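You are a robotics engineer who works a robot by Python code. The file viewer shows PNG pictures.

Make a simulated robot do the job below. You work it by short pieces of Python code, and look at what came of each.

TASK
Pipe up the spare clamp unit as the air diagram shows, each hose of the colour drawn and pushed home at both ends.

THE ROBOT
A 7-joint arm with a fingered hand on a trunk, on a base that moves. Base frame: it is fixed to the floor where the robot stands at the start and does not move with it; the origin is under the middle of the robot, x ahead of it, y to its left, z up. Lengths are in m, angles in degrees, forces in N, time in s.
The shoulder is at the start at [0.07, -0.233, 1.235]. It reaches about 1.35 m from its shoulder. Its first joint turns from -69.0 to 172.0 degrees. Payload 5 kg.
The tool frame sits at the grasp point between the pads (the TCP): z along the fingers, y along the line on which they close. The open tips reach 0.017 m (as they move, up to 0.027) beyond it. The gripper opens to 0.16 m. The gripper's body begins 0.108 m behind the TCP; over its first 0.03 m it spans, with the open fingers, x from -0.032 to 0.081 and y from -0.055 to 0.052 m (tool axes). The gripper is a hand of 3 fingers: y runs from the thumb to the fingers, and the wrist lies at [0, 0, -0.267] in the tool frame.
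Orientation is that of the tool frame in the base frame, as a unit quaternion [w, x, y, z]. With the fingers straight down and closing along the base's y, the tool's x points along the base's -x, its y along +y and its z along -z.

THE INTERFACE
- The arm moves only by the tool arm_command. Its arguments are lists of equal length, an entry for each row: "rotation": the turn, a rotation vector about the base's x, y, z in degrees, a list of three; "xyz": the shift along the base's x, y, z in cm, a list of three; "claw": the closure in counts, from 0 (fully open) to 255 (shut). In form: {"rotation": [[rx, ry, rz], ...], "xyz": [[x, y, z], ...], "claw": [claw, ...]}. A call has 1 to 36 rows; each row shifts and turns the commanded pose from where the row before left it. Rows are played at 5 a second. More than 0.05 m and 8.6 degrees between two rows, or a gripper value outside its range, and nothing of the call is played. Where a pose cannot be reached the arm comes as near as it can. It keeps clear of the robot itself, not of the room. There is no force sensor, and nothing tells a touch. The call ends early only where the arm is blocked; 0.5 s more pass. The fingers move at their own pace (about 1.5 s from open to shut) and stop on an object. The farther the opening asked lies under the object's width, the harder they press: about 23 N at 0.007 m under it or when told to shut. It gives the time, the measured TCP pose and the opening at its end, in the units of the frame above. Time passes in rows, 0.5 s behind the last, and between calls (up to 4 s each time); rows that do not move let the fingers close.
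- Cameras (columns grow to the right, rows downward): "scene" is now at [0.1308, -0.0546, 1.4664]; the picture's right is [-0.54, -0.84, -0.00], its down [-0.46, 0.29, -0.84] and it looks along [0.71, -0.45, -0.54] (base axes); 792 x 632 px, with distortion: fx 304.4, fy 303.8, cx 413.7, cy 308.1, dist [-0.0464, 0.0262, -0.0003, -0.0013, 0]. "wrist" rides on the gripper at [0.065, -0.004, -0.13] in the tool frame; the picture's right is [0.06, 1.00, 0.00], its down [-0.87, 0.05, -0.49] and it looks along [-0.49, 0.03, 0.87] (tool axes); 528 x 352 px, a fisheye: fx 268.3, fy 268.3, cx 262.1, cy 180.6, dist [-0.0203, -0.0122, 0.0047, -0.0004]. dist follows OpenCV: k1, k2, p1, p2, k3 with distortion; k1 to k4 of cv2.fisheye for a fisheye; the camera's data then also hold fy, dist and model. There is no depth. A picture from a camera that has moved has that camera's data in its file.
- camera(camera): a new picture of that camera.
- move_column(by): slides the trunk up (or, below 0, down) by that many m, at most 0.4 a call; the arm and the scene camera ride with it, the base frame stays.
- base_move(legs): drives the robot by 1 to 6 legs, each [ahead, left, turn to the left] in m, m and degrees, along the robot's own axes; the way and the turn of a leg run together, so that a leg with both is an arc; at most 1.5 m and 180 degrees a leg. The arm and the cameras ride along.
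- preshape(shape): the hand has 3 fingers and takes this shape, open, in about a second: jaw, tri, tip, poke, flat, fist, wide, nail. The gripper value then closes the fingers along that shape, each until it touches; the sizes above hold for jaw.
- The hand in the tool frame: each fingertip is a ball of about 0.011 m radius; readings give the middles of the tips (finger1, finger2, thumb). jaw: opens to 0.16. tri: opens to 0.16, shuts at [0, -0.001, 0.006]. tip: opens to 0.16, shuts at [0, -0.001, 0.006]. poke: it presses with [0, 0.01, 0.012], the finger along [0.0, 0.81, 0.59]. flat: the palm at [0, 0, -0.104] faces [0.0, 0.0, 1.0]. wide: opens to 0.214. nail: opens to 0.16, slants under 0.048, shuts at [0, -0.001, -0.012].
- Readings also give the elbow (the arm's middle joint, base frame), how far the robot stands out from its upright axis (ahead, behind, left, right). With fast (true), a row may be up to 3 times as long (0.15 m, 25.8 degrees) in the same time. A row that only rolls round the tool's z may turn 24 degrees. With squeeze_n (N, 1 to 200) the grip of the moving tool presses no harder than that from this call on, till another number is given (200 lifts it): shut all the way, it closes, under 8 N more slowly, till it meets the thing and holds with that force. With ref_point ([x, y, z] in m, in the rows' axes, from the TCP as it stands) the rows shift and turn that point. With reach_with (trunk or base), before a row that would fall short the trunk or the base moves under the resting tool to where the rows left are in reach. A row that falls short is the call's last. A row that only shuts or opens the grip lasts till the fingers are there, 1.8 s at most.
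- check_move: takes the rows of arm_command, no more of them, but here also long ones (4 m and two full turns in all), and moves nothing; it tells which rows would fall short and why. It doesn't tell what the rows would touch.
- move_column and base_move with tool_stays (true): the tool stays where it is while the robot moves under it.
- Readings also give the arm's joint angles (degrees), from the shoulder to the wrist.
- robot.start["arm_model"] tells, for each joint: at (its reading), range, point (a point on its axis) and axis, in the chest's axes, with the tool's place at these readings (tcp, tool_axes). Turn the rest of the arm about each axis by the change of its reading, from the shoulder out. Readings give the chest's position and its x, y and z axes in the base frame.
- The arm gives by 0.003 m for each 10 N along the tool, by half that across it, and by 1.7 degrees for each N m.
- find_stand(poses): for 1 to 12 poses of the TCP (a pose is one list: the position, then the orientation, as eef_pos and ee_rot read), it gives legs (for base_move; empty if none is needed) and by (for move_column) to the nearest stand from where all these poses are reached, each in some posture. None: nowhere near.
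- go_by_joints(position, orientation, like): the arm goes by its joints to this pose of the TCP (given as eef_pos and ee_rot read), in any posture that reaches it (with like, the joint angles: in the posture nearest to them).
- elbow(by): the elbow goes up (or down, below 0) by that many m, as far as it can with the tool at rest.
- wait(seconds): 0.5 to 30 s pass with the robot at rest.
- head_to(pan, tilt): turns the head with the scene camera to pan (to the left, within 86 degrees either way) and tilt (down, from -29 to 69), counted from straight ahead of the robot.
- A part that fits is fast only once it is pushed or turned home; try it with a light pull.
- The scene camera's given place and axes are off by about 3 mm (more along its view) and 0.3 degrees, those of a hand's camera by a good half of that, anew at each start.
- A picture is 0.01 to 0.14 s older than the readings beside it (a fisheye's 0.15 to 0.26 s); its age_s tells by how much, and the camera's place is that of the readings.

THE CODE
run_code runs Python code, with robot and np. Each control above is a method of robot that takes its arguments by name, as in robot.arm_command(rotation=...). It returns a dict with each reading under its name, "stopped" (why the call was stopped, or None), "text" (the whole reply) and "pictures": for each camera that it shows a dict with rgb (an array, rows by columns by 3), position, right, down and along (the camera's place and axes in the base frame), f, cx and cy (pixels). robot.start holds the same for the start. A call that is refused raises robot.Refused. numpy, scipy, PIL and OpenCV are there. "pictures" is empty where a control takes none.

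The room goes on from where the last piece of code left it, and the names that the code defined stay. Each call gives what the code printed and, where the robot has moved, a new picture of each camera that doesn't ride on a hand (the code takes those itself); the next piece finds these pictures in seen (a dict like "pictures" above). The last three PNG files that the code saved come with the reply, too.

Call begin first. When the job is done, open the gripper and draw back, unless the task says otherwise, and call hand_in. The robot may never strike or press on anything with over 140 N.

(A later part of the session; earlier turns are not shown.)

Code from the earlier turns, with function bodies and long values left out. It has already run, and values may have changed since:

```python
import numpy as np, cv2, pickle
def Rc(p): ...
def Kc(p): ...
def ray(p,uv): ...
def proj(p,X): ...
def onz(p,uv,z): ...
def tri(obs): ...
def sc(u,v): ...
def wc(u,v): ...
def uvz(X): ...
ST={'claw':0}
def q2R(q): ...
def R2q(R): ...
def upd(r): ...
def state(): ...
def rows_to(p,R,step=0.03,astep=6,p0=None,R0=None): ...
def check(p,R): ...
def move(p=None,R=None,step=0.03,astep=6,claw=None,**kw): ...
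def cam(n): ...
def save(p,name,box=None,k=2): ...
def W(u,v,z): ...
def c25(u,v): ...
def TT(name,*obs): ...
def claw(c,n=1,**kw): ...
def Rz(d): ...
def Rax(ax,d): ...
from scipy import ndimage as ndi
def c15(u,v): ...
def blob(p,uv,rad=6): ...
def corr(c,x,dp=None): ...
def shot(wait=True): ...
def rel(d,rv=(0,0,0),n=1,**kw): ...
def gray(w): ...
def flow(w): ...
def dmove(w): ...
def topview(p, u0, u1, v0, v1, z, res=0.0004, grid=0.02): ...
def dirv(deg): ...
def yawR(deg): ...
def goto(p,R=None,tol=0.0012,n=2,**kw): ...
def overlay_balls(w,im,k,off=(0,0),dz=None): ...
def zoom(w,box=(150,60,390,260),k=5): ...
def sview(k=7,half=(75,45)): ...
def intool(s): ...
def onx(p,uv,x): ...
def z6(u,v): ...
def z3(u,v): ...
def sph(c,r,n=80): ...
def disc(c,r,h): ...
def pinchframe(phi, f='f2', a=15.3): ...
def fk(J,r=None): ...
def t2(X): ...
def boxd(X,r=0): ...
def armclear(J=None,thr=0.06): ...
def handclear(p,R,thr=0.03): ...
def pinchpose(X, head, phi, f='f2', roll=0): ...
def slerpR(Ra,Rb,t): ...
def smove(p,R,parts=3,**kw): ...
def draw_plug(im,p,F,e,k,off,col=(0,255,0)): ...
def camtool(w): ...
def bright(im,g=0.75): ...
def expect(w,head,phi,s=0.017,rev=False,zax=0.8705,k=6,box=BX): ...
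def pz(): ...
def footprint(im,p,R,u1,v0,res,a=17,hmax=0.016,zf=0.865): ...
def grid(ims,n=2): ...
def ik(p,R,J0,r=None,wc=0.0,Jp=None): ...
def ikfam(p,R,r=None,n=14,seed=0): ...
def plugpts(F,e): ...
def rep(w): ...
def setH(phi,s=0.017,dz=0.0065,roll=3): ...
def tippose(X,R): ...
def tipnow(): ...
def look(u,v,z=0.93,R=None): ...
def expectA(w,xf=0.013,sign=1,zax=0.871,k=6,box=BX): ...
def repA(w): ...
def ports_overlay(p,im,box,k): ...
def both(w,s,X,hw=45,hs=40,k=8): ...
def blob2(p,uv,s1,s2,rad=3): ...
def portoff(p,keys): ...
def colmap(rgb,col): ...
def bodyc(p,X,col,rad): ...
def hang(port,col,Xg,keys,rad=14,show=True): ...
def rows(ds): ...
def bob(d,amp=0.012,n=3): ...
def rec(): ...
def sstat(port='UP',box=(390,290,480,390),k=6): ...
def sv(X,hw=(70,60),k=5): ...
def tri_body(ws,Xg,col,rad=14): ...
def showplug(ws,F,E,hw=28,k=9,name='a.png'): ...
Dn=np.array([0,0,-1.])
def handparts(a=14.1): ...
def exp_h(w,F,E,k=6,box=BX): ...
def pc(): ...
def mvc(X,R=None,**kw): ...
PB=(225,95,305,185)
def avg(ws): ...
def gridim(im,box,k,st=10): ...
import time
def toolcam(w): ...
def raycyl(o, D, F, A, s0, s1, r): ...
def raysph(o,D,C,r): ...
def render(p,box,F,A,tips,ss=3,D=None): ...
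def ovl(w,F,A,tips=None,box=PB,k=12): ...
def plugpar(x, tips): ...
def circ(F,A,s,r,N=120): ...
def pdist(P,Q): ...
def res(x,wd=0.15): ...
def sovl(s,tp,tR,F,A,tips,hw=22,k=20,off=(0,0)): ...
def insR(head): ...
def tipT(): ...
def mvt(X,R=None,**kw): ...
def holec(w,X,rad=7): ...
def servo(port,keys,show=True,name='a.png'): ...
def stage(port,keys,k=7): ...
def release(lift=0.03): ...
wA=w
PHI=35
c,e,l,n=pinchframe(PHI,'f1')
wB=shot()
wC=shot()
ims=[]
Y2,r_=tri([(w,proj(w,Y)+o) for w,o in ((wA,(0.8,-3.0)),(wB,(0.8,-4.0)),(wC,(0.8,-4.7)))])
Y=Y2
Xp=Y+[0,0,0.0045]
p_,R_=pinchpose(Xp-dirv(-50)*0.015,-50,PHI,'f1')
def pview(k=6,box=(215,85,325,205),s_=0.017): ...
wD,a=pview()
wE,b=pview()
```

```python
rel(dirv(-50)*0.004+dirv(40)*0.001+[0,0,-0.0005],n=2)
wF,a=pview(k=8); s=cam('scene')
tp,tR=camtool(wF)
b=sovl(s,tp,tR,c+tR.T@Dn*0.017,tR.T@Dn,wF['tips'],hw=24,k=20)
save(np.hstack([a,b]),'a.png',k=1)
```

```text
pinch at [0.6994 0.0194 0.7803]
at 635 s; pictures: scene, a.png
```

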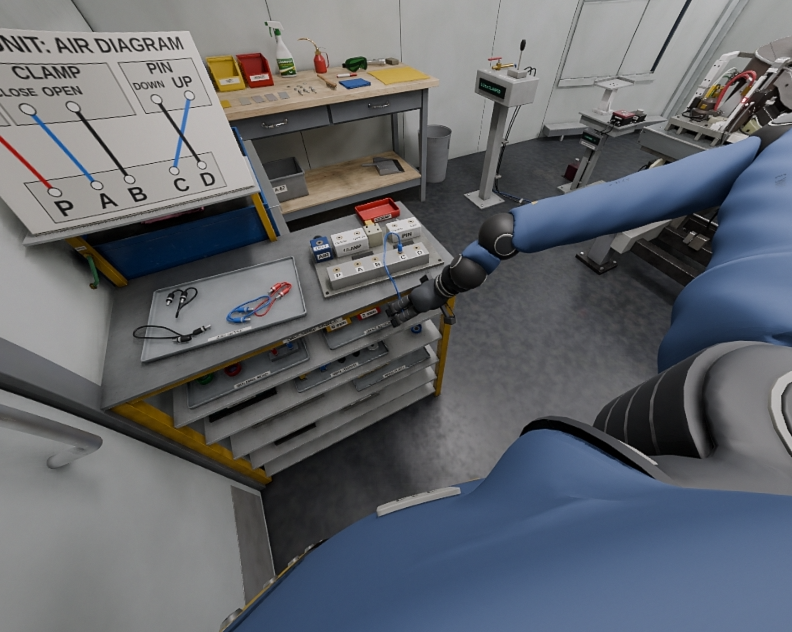

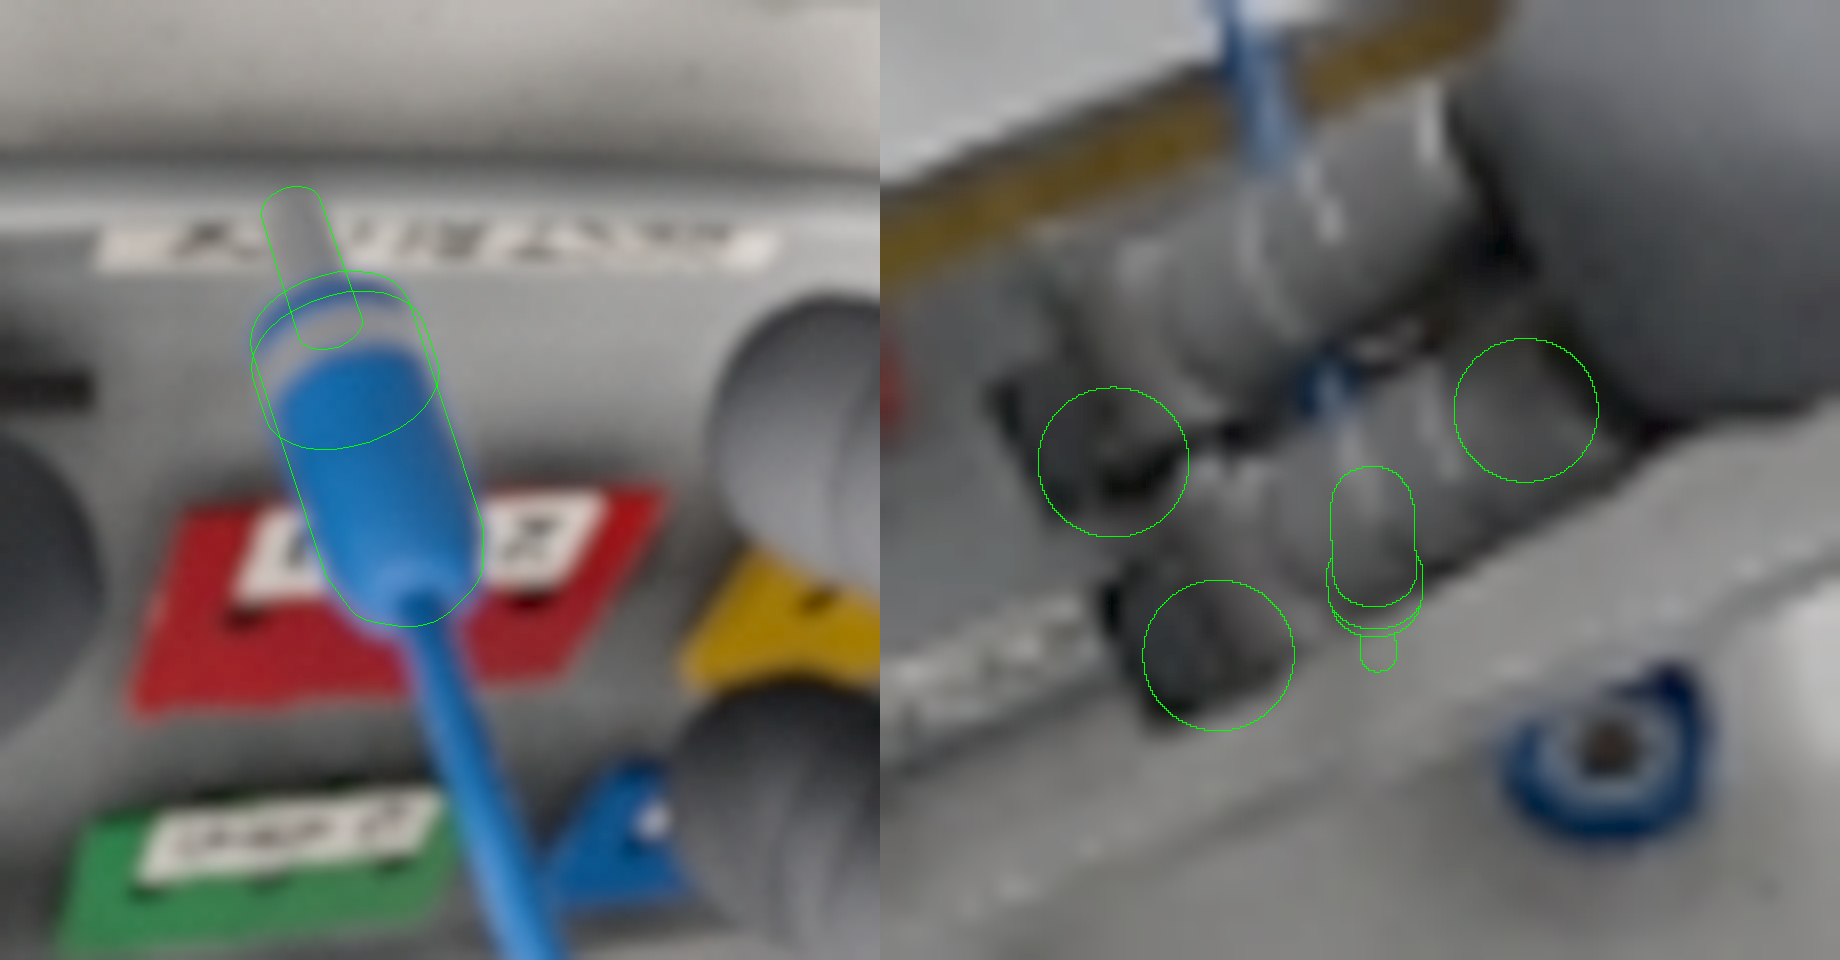

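```python
claw(222); w,a=pview(k=5)
claw(255,n=2,squeeze_n=10); w,b=pview(k=5)
claw(255,n=3,squeeze_n=25); w,d_=pview(k=5); print(ST['r']['fingertips'])
save(np.hstack([a,b,d_]),'a.png',k=1)
```

```text
claw 222 w 0.0225 [[0.0142, 0.0197, 0.0058], [-0.0144, 0.02, 0.0055], [0.0, -0.0212, 0.0044]]
pinch at [0.6994 0.0194 0.7803]
claw 255 w 0.0 [[0.015, 0.0118, 0.007], [-0.0146, 0.0057, 0.0074], [0.0007, -0.0134, 0.0047]]
pinch at [0.6994 0.0193 0.7803]
claw 255 w 0.0 [[0.0152, 0.0053, 0.0045], [-0.0151, 0.0025, 0.0051], [0.0002, -0.0062, 0.0022]]
pinch at [0.6994 0.0194 0.7803]
[[0.0152, 0.0053, 0.0045], [-0.0151, 0.0025, 0.0051], [0.0002, -0.0062, 0.0022]]
at 641 s; pictures: scene, a.png
```

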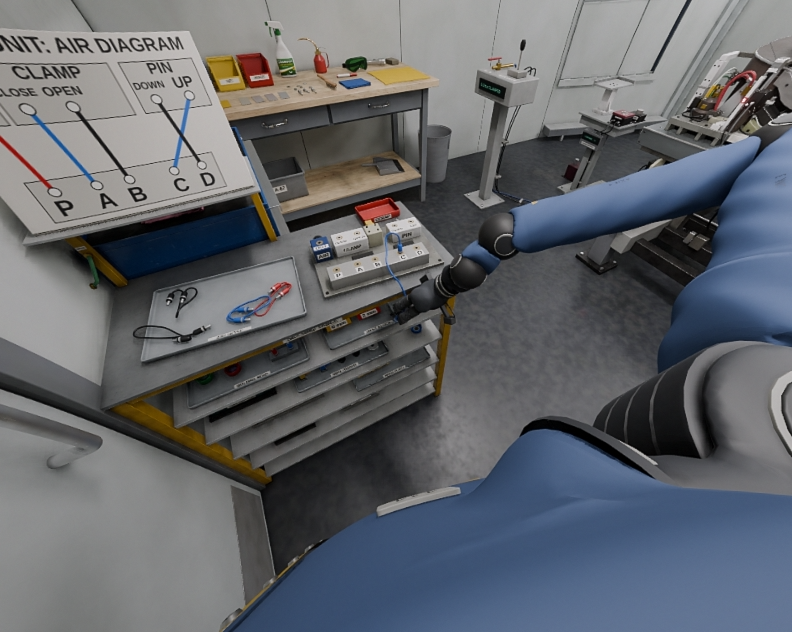

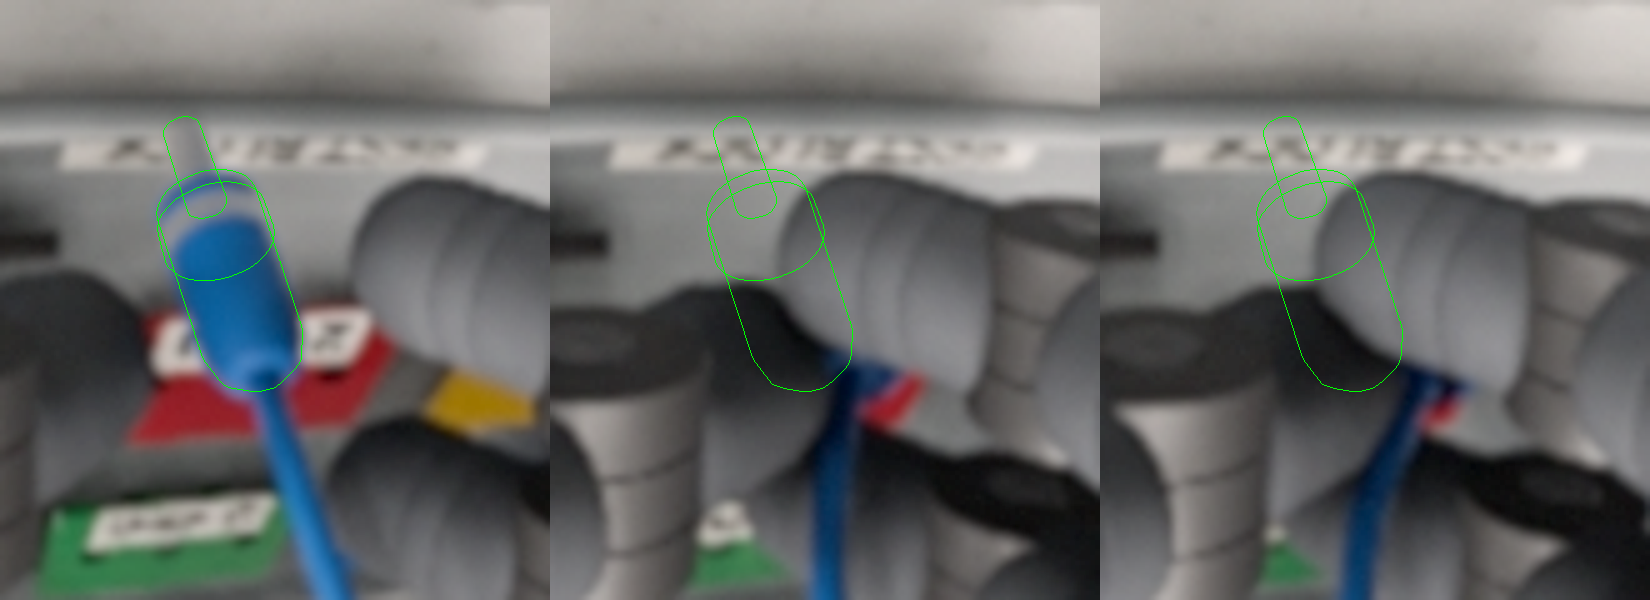

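```python
claw(188,squeeze_n=10)
rel(-dirv(-50)*0.035,n=4); robot.wait(seconds=1.5)
wC=shot()
p_,R_=pinchpose(W(0.645,0.04,0.79),-20,PHI,'f1'); print(handclear(p_,R_)); move(p_,R_,step=0.02); wB=shot()
p_,R_=pinchpose(W(0.69,0.065,0.79),-75,PHI,'f1'); print(handclear(p_,R_),check(p_,R_))
def views(ws,Y,k=8):
    ims=[]
    for w in ws:
        q=proj(w,Y).astype(int); box=(q[0]-35,q[1]-40,q[0]+35,q[1]+40); im=bright(zoom(w,box,k)); draw_plug(im,w,Y+Dn*0.013,Dn,k,box[:2]); ims.append(gridim(im,box,k))
    save(np.hstack(ims),'a.png',k=1)
views([wC,wB],Y)
```

```text
claw 188 w 0.0434 [[0.0155, 0.0317, 0.0057], [-0.0155, 0.0342, 0.0064], [0.0001, -0.0322, 0.0048]]
{'rail': (0.01, 'tmj'), 'table': (0.015, 'tmj'), 'leg': (0.027, 'tmj')}
at [ 0.6151 -0.202   0.8004] err mm [0.3 1.2 2. ] deg 0.4 w 0.0431 J [95.2, 75.6, -117.7, 126.1, -38.4, 2.7, 4.0]
{} every row is in reach
fingertips at the last pose, as now bent (base frame): [[0.697, -0.203, 0.794], [0.68, -0.223, 0.809], [0.635, -0.181, 0.784]]
at 648 s; pictures: scene, a.png
```

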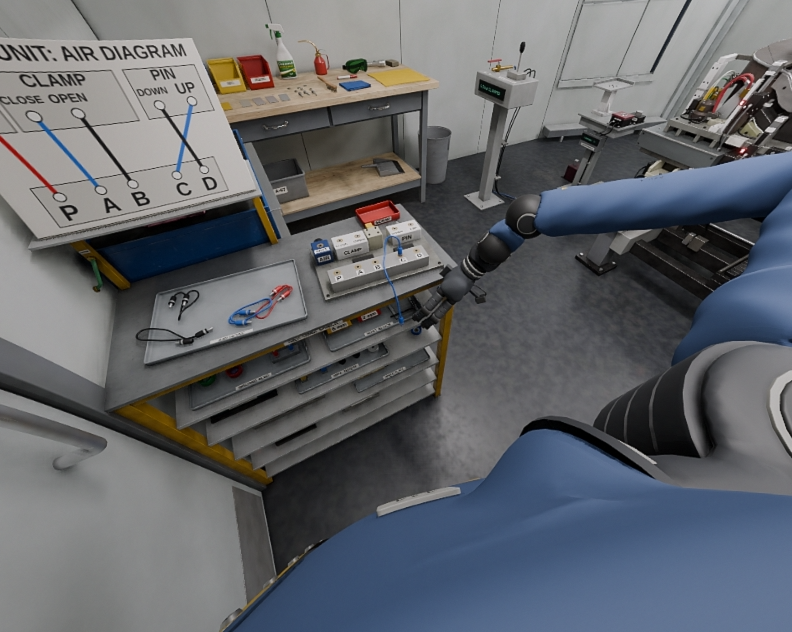

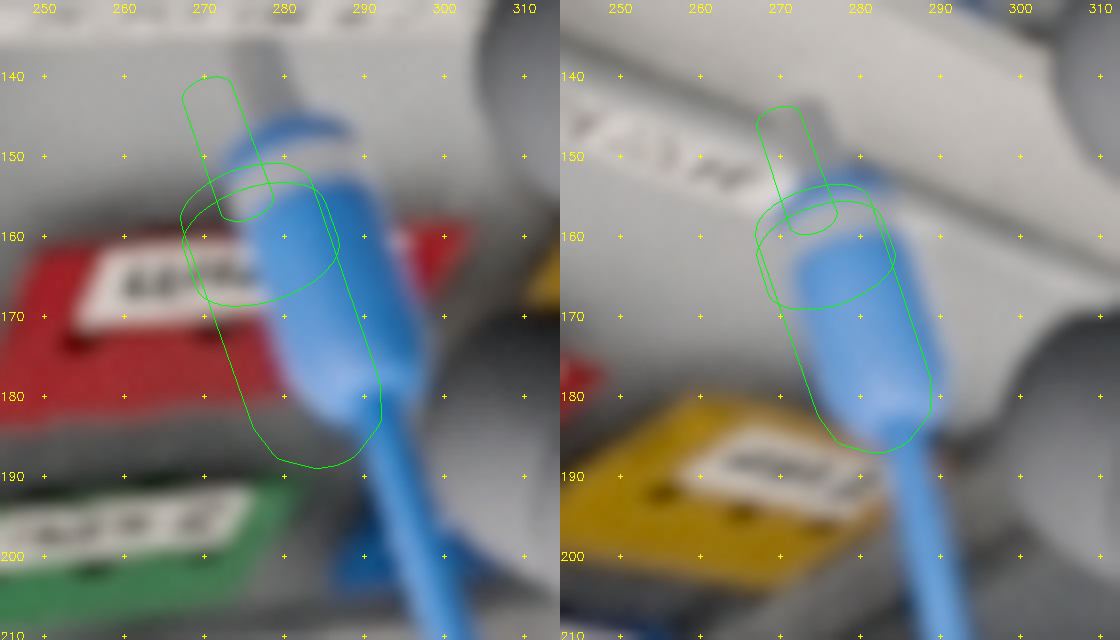

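```python
def chroma(rgb,col):
    f=rgb.astype(float); S=f.sum(2)/3+25
    if col=='blue': return np.clip((f[...,2]-f[...,0])/S/0.55,0,1)
    if col=='red': return np.clip((f[...,0]-f[...,2])/S/0.55,0,1)
    return np.clip((110-f.mean(2))/60,0,1)
def locate(w,Y,col,rad=12,A=Dn):
    q=proj(w,Y); x,y=int(q[0]),int(q[1]); hw=int(0.024/np.linalg.norm(Y-w['position'])*268); box=(x-hw,y-hw,x+hw,y+hw)
    L,_=render(w,box,Y+A*0.013,A,[],ss=4); M=np.isin(L,[1,3,4,5,6]).astype(np.float32); Al=(L>=0).astype(np.float32)
    dn=lambda a: a.reshape(2*hw,4,2*hw,4).mean((1,3))
    M=ndi.gaussian_filter(dn(M),1.0); Wt=ndi.binary_dilation(dn(Al)>0.2,iterations=3).astype(np.float32)
    I=chroma(w['rgb'],col)[box[1]-rad:box[3]+rad,box[0]-rad:box[2]+rad].astype(np.float32)
    Rr=cv2.matchTemplate(I,M.astype(np.float32),cv2.TM_SQDIFF,mask=Wt); j,i=np.unravel_index(Rr.argmin(),Rr.shape)
    if min(i,j)==0 or max(i,j)==2*rad: return q+[i-rad,j-rad],9
    dx=0.5*(Rr[j,i-1]-Rr[j,i+1])/(Rr[j,i-1]-2*Rr[j,i]+Rr[j,i+1]); dy=0.5*(Rr[j-1,i]-Rr[j+1,i])/(Rr[j-1,i]-2*Rr[j,i]+Rr[j+1,i])
    return q+[i-rad+dx,j-rad+dy],Rr[j,i]/Wt.sum()
def triplug(ws,Y,col,show=True,rad=12):
    for it in range(2):
        ob=[locate(w,Y,col,rad if it==0 else 6) for w in ws]; Y,r_=tri([(w,o[0]) for w,o in zip(ws,ob)])
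    print('plug',uvz(Y),r_,[round(float(o[1]),3) for o in ob])
    if show: views(ws,Y,k=7)
    return Y
move(*pinchpose(W(0.655,0.06,0.79),-45,PHI,'f1'),step=0.02); move(p_,R_,step=0.02); wA=shot()
Y=triplug([wC,wB,wA],Y,'blue')
for pr in ([wC,wB],[wC,wA],[wB,wA]): triplug(pr,Y,'blue',False)
```

```text
at [ 0.6312 -0.1867  0.7965] err mm [ 1.4  1.2 -1.9] deg 0.2 w 0.0431 J [91.1, 77.6, -116.8, 135.7, -34.5, -19.9, 26.7]
at [ 0.6626 -0.1946  0.7996] err mm [0.  0.1 1.2] deg 0.1 w 0.0431 J [91.8, 64.4, -117.5, 143.6, -47.9, -48.5, 74.9]
plug [0.7097 0.0146 0.7712] [array([0.8, 1.1]), array([-0.3, -0.5]), array([-0.5, -0.5])] [0.064, 0.061, 0.071]
plug [0.7089 0.0153 0.7715] [array([0.4, 0.9]), array([-0.1, -0.9])] [0.062, 0.06]
plug [0.7101 0.0133 0.77  ] [array([0.2, 0.9]), array([-0.3, -0.8])] [0.068, 0.079]
plug [0.7099 0.0147 0.7717] [array([0., 0.]), array([-0. , -0.1])] [0.061, 0.071]
at 651 s; pictures: scene, a.png
```

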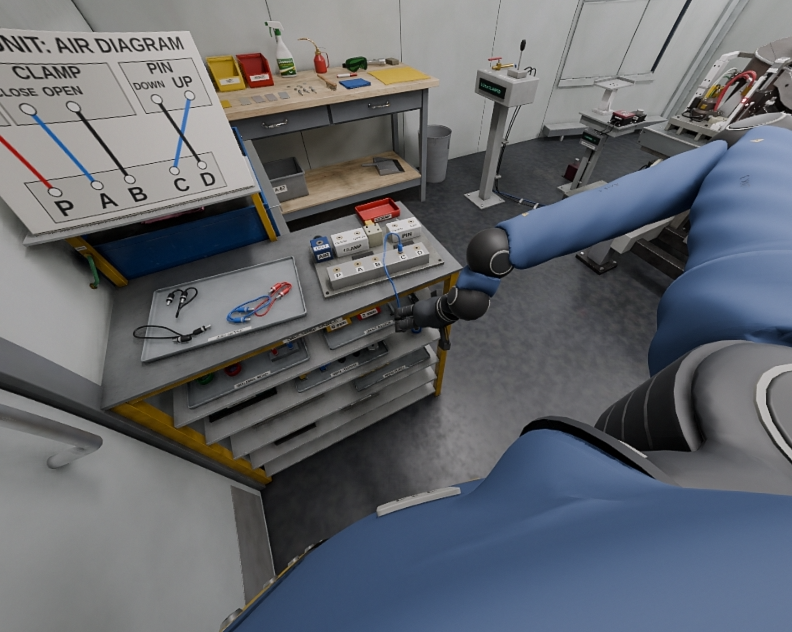

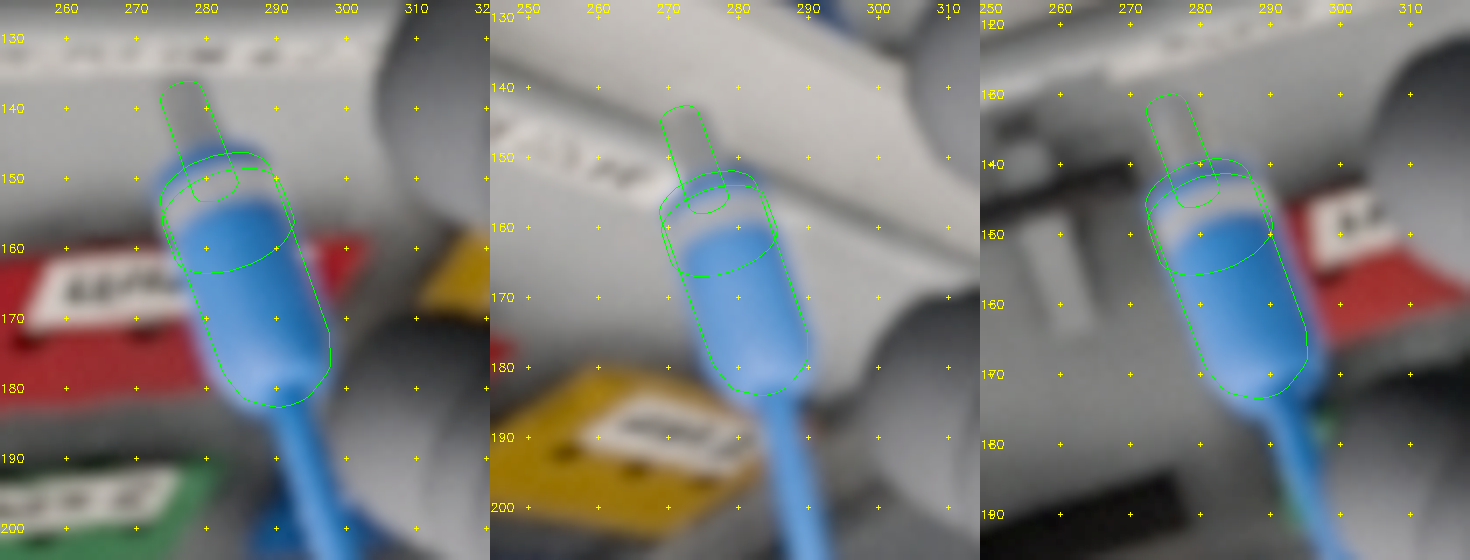

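```python
Xp=Y+[0,0,0.003]
print(handclear(*pinchpose(Xp,-50,PHI,'f1')))
move(*pinchpose(Xp-dirv(-50)*0.04,-50,PHI,'f1'),step=0.02)
move(*pinchpose(Xp-dirv(-50)*0.012,-50,PHI,'f1'),step=0.008)
wD,a=pview(s_=0.016); draw_plug(a,wD,Y+Dn*0.013,Dn,6,(215,85),col=(255,0,0)); print(locate(wD,Y,'blue')[0]-proj(wD,Y))
move(*pinchpose(Xp,-50,PHI,'f1'),step=0.005)
wE,b=pview(s_=0.016); draw_plug(b,wE,Y+Dn*0.013,Dn,6,(215,85),col=(255,0,0)); print(locate(wE,Y,'blue')[0]-proj(wE,Y)); print('target',uvz(Xp))
save(np.hstack([a,b]),'a.png',k=1)
```

```text
{'rail': (0.009, 'f2dj'), 'table': (0.019, 'f2mj')}
at [ 0.6517 -0.2108  0.7831] err mm [0.7 1.2 0.5] deg 0.3 w 0.0431 J [90.8, 72.6, -117.3, 136.1, -33.6, -26.3, 34.4]
at [ 0.6593 -0.2396  0.783 ] err mm [-0.6 -1.   0.4] deg 0.5 w 0.0431 J [90.7, 69.0, -116.2, 134.2, -34.8, -26.4, 37.2]
pinch at [0.7001 0.0241 0.7728]
[-1.5626 -1.3713]
at [ 0.6625 -0.2502  0.7826] err mm [-1.2 -0.3  0. ] deg 0.4 w 0.0431 J [90.6, 67.6, -115.7, 133.3, -34.9, -25.9, 37.5]
pinch at [0.7085 0.0148 0.7735]
[0.1608 0.8288]
target [0.7097 0.0146 0.7742]
at 656 s; pictures: scene, a.png
```

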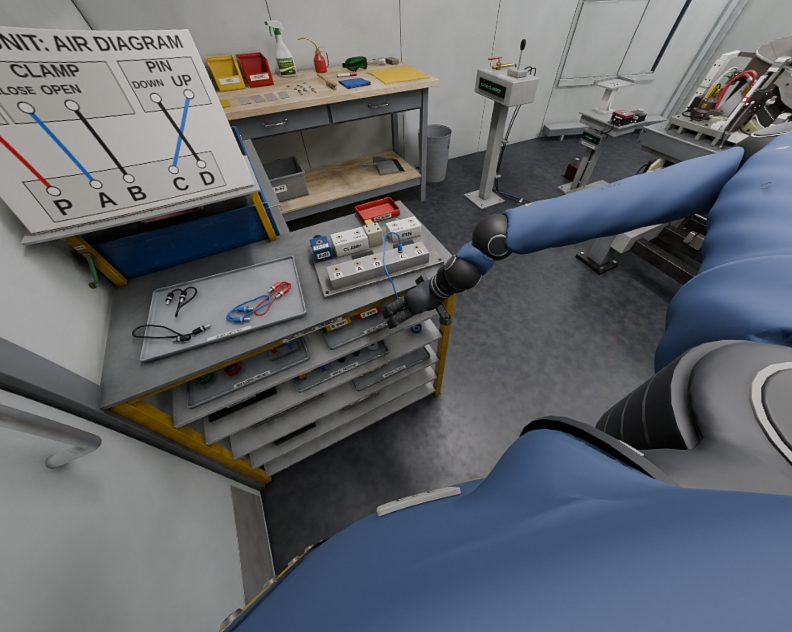

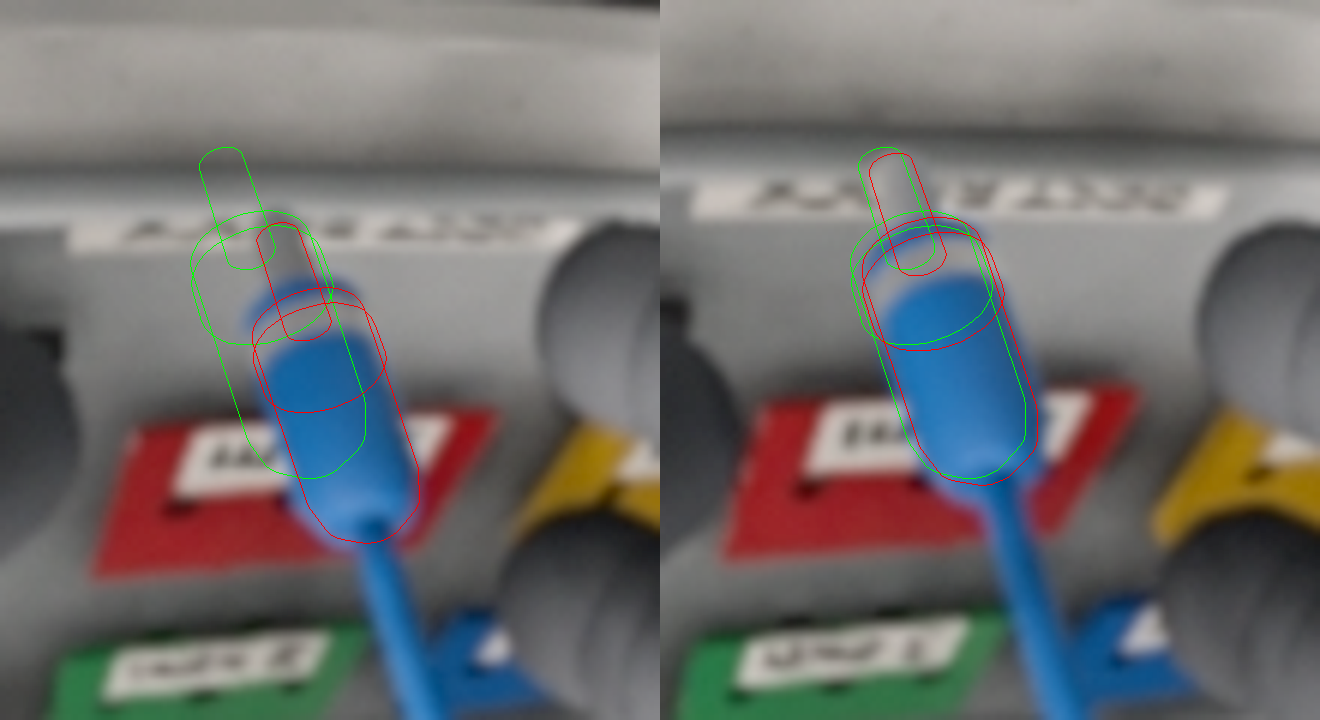

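```python
rel(dirv(-50)*0.0015+[0,0,0.0003],n=1)
claw(225); w,a=pview(k=5,s_=0.016)
claw(255,n=1,squeeze_n=4); w,b=pview(k=5,s_=0.016); print(ST['r']['fingertips'])
robot.wait(seconds=1.0); w,d_=pview(k=5,s_=0.016); print(ST['r']['fingertips'])
save(np.hstack([a,b,d_]),'a.png',k=1)
```

```text
claw 225 w 0.0201 [[0.0147, 0.0204, 0.006], [-0.0152, 0.0212, 0.0059], [0.0005, -0.0207, 0.0047]]
pinch at [0.7098 0.0133 0.7729]
claw 255 w 0.0041 [[0.0151, 0.0148, 0.0069], [-0.0143, 0.0086, 0.006], [-0.0006, -0.0146, 0.0055]]
pinch at [0.7098 0.0133 0.7729]
[[0.0161, 0.0144, 0.0067], [-0.0151, 0.0085, 0.0044], [0.0001, -0.014, 0.0048]]
pinch at [0.7098 0.0133 0.7729]
[[0.0161, 0.0144, 0.0067], [-0.0151, 0.0085, 0.0044], [-0.0002, -0.0136, 0.005]]
at 661 s; pictures: scene, a.png
```

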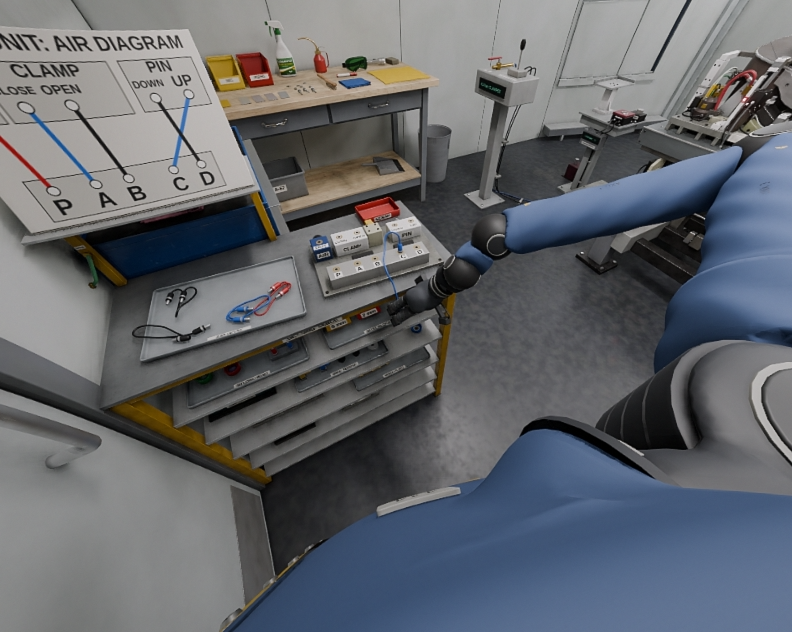

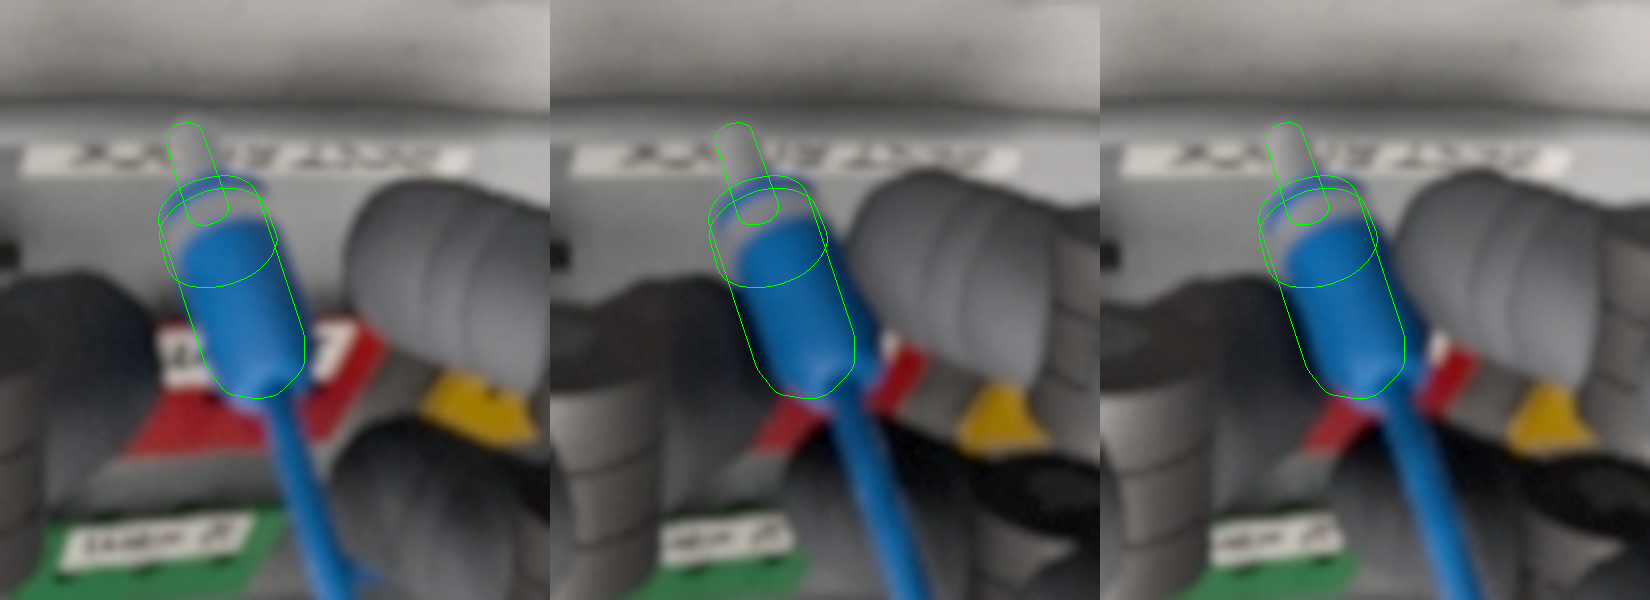

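```python
ims=[]
for f in (7,13,25):
    claw(255,n=3,squeeze_n=f); w,a=pview(k=5,s_=0.016); ims.append(a); t=np.array(ST['r']['fingertips']); print(np.linalg.norm(t[0]-t[2]))
save(np.hstack(ims),'a.png',k=1)
```

```text
claw 255 w 0.0034 [[0.0161, 0.0144, 0.0067], [-0.0152, 0.0064, 0.0059], [0.0, -0.0123, 0.004]]
pinch at [0.7098 0.0133 0.7729]
0.03129520730079927
claw 255 w 0.002 [[0.0161, 0.0144, 0.0067], [-0.0147, 0.0029, 0.0033], [0.0003, -0.011, 0.0041]]
pinch at [0.7098 0.0133 0.7729]
0.029314501530812356
claw 255 w 0.0011 [[0.0148, 0.0143, 0.0071], [-0.0152, 0.002, 0.0024], [-0.0006, -0.0087, 0.0043]]
pinch at [0.7098 0.0133 0.7729]
0.02782085548648711
at 666 s; pictures: scene, a.png
```

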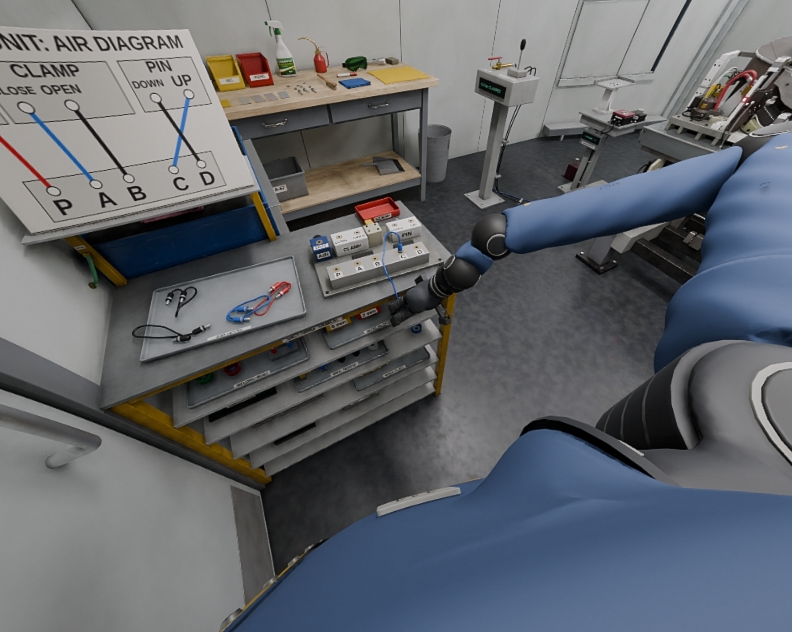

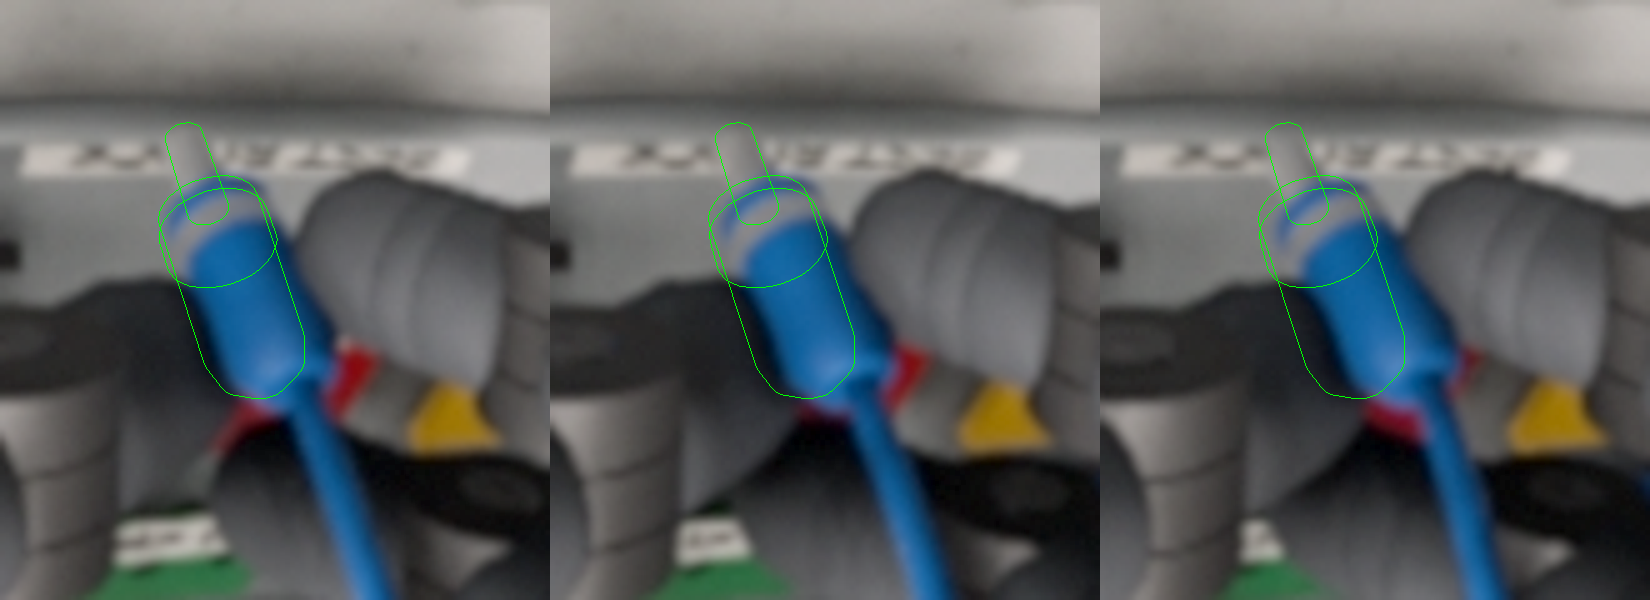

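```python
from scipy.optimize import minimize
def mkparts(m):
    rr,rb,rbody,s1,s2,Lb,cap=m
    P=[(-13,0,2.5,0),(0,s1,rr,1),(s1,s2,rb,0),(s2,Lb-cap,rbody,1)]
    for a,b in ((0,0.4),(0.4,0.7),(0.7,1.0)):
        mid=(a+b)/2; P.append((Lb-cap+a*cap,Lb-cap+b*cap,rbody-cap+cap*np.sqrt(1-mid**2),1))
    return P
def rend2(o,D,F,A,P,shape,ss,sig):
    T=np.array([raycyl(o,D,F,A,a/1e3,b/1e3,r/1e3) for a,b,r,_ in P]); i=T.argmin(0); v=np.array([p[3] for p in P],float)[i]*np.isfinite(T.min(0))
    return ndi.gaussian_filter(v.reshape(shape[0],ss,shape[1],ss).mean((1,3)),sig)
def rays(p,box,ss):
    xs=(np.arange(box[0]*ss,box[2]*ss)+.5)/ss-.5; ys=(np.arange(box[1]*ss,box[3]*ss)+.5)/ss-.5
    return ray(p,np.stack(np.meshgrid(xs,ys),-1).reshape(-1,2))
def chroma2(rgb,col):
    f=rgb.astype(float)
    if col=='black': return np.clip((125-f.mean(2))/75,0,1)
    d=(f[...,2]-f[...,0]) if col=='blue' else (f[...,0]-f[...,2]-5)
    return np.clip(d/(f.mean(2)*0.25+65),0,1)
cal=[]
for w in (wC,wB,wA,wD,wE):
    q=locate(w,Y,'blue')[0]; dd=np.linalg.norm(Y-w['position']); Yk=w['position']+ray(w,q)*dd
    x,y=q.astype(int); box=(x-22,y-30,x+22,y+28); I=chroma2(w['rgb'],'blue')[box[1]:box[3],box[0]:box[2]]
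    cal.append((w,Yk,box,rays(w,box,4),I))
m0=np.array([6.2,6.7,5.8,2.5,6.5,26,3.5])
def cres(z):
    P=mkparts(z[:7]); out=[]
    for j,(w,Yk,box,D,I) in enumerate(cal):
        M=rend2(w['position'],D,Yk+Dn*0.013+(w['right']*z[8+2*j]+w['down']*z[9+2*j])/1e3,Dn,P,I.shape,4,z[7]); out.append(((M-I)*WT[j]).ravel())
    out.append((z[:7]-m0)*0.3); return np.concatenate(out)
WT=[]
for (w,Yk,box,D,I) in cal:
    M=rend2(w['position'],D,Yk+Dn*0.013,Dn,mkparts(m0),I.shape,4,1); wt=ndi.binary_dilation(M>0.3,iterations=5).astype(float)
    top=proj(w,Yk-Dn*0.017)-box[:2]; yy,xx=np.mgrid[:I.shape[0],:I.shape[1]]; wt[np.hypot(xx-top[0],yy-top[1]-2)<7]=0; WT.append(wt)
def gn(f,z,steps,it=8):
    z=np.array(z,float)
    for _ in range(it):
        r=f(z); J=np.stack([(f(z+np.eye(len(z))[i]*h)-f(z-np.eye(len(z))[i]*h))/(2*h) for i,h in enumerate(steps)],1)
        dz=np.linalg.lstsq(J,-r,rcond=None)[0]; z+=np.clip(dz,-8*np.array(steps),8*np.array(steps))
        if np.abs(dz/steps).max()<0.15: break
    return z,f(z),J
t0=time.time(); z,r_,J=gn(cres,np.r_[m0,1.0,np.zeros(10)],[0.25]*7+[0.1]+[0.2]*10,it=5); print(z.round(2),(r_**2).sum(),time.time()-t0)
MB=z[:7]; SIG=z[7]
ims=[]
for j,(w,Yk,box,D,I) in enumerate(cal):
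    M=rend2(w['position'],D,Yk+Dn*0.013+(w['right']*z[8+2*j]+w['down']*z[9+2*j])/1e3,Dn,mkparts(MB),I.shape,4,SIG); ims.append(np.vstack([I,M,0.5+(I-M)*WT[j]]))
save((np.clip(np.hstack(ims),0,1)*255).astype(np.uint8),'a.png',k=5)
```

```text
[ 6.14  7.19  6.39  3.82  7.24 28.31  7.84  1.05 -0.21 -0.27 -0.21 -0.43  0.02 -0.16 -0.19 -0.41 -0.15 -0.4 ] 33.158127092393954 27.504597663879395
at 666 s; pictures: a.png
```

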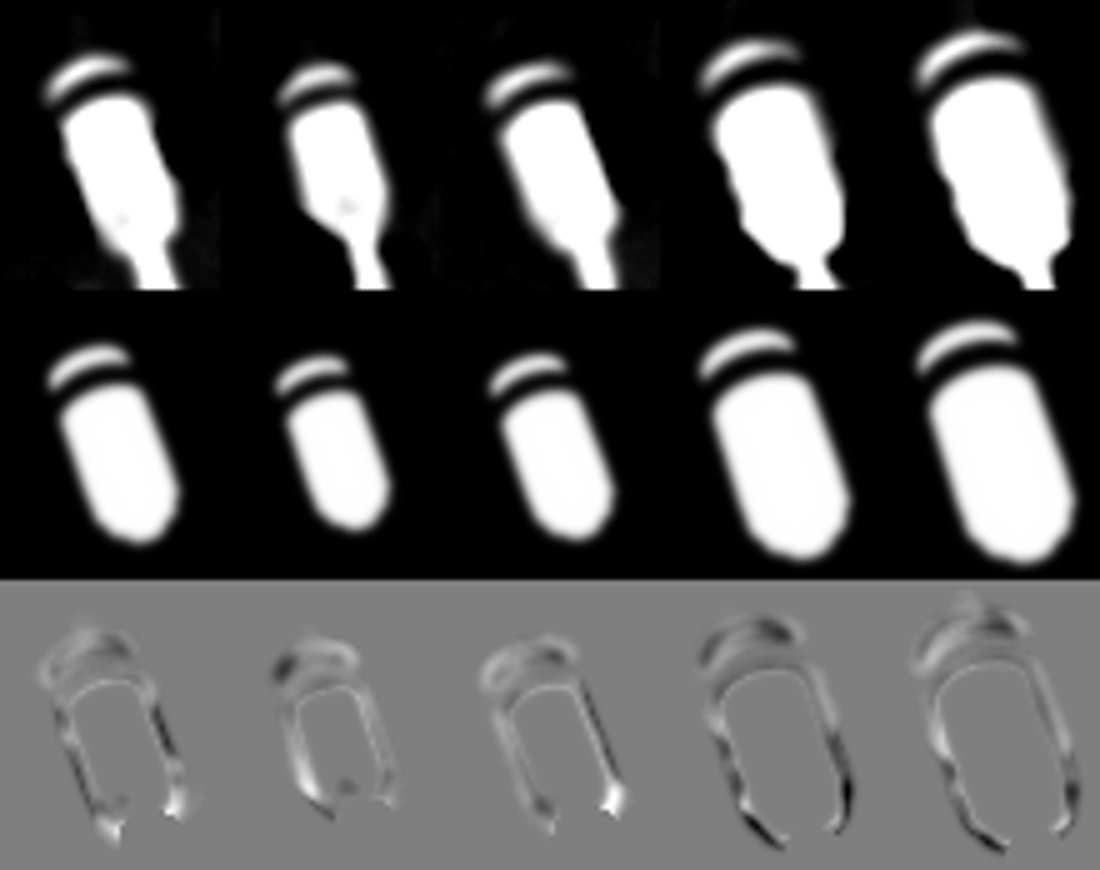

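```python
Rg=ST['R'].copy()
mvc(W(0.685,0.055,0.785),step=0.012)
mvc(W(0.68,0.06,0.90),step=0.015)
mvc(W(0.68,0.02,1.02),step=0.015)
mvc(W(0.66,-0.08,1.09),step=0.015)
w=shot(); save(w,'a.png',k=2); print(ST['r']['fingertips'])
s=cam('scene'); q=proj(s,W(0.66,-0.1,1.0)).astype(int); save(bright(zoom(s,(q[0]-70,q[1]-70,q[0]+70,q[1]+70),7)),'b.png',k=1)
```

```text
at [ 0.6539 -0.2052  0.7936] err mm [-1.7 -1.8  0.2] deg 0.0 w 0.0004 J [88.2, 73.3, -114.0, 136.8, -35.4, -26.4, 34.5]
at [ 0.6534 -0.1958  0.9082] err mm [ 0.6  1.1 -0.2] deg 0.2 w 0.0003 J [93.3, 76.5, -101.8, 142.6, -50.8, -19.0, 46.6]
at [ 0.6382 -0.2347  1.03  ] err mm [ 0.1 -0.6  1.6] deg 0.3 w 0.0003 J [99.5, 73.6, -89.7, 139.9, -62.7, -6.2, 55.1]
at [ 0.5818 -0.3212  1.0981] err mm [-1.  -1.3 -0.3] deg 0.0 w 0.0002 J [104.8, 68.4, -87.6, 125.9, -66.6, 3.0, 49.9]
[[0.0148, 0.0143, 0.0071], [-0.0145, 0.0013, 0.0017], [-0.0002, -0.0084, 0.0036]]
at 680 s; pictures: scene, a.png, b.png
```

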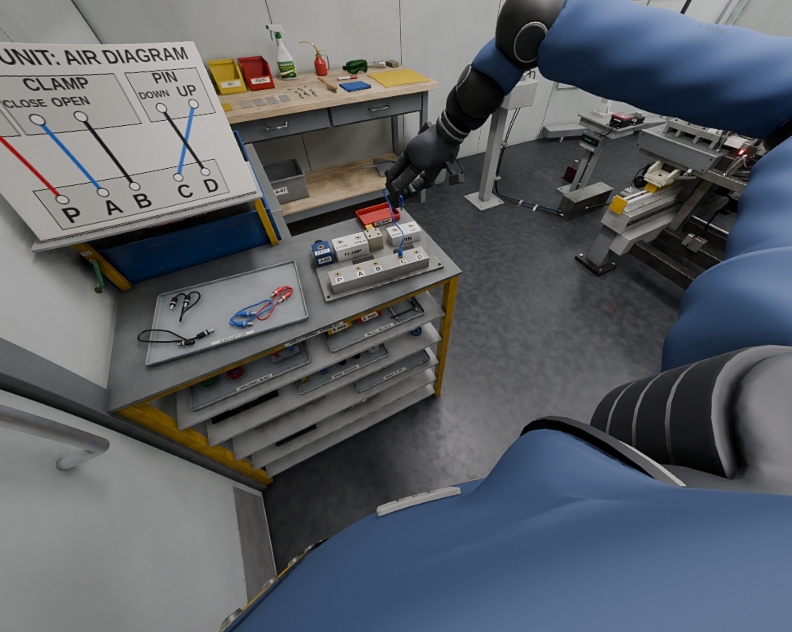

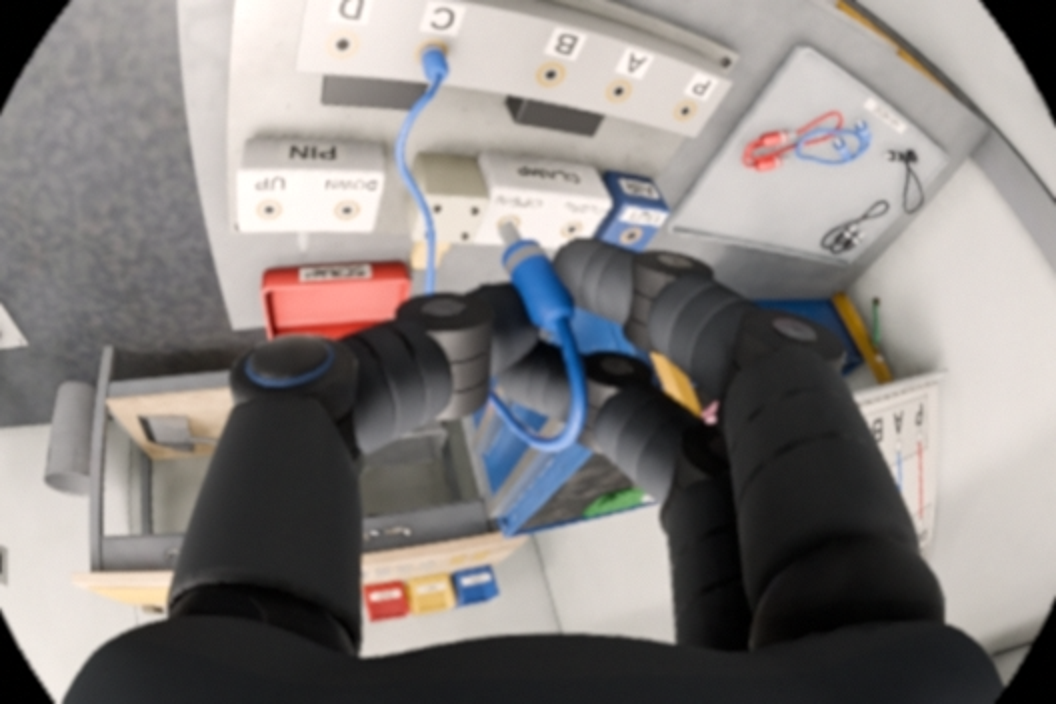

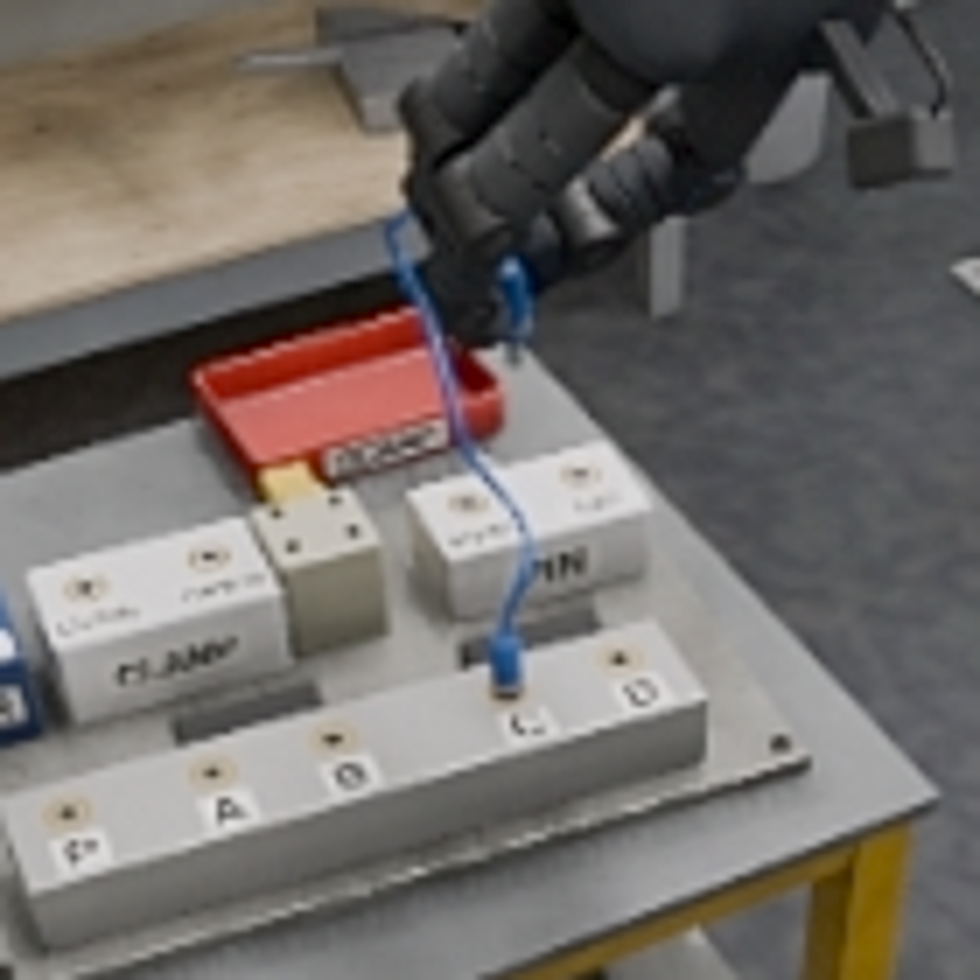

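```python
wa=avg([w,shot(False),shot(False)]); tips=wa['tips']; sA=s
save(gridim(bright(zoom(wa,PB,12)),PB,12),'a.png',k=1)
```

```text
at 680 s; pictures: a.png
```

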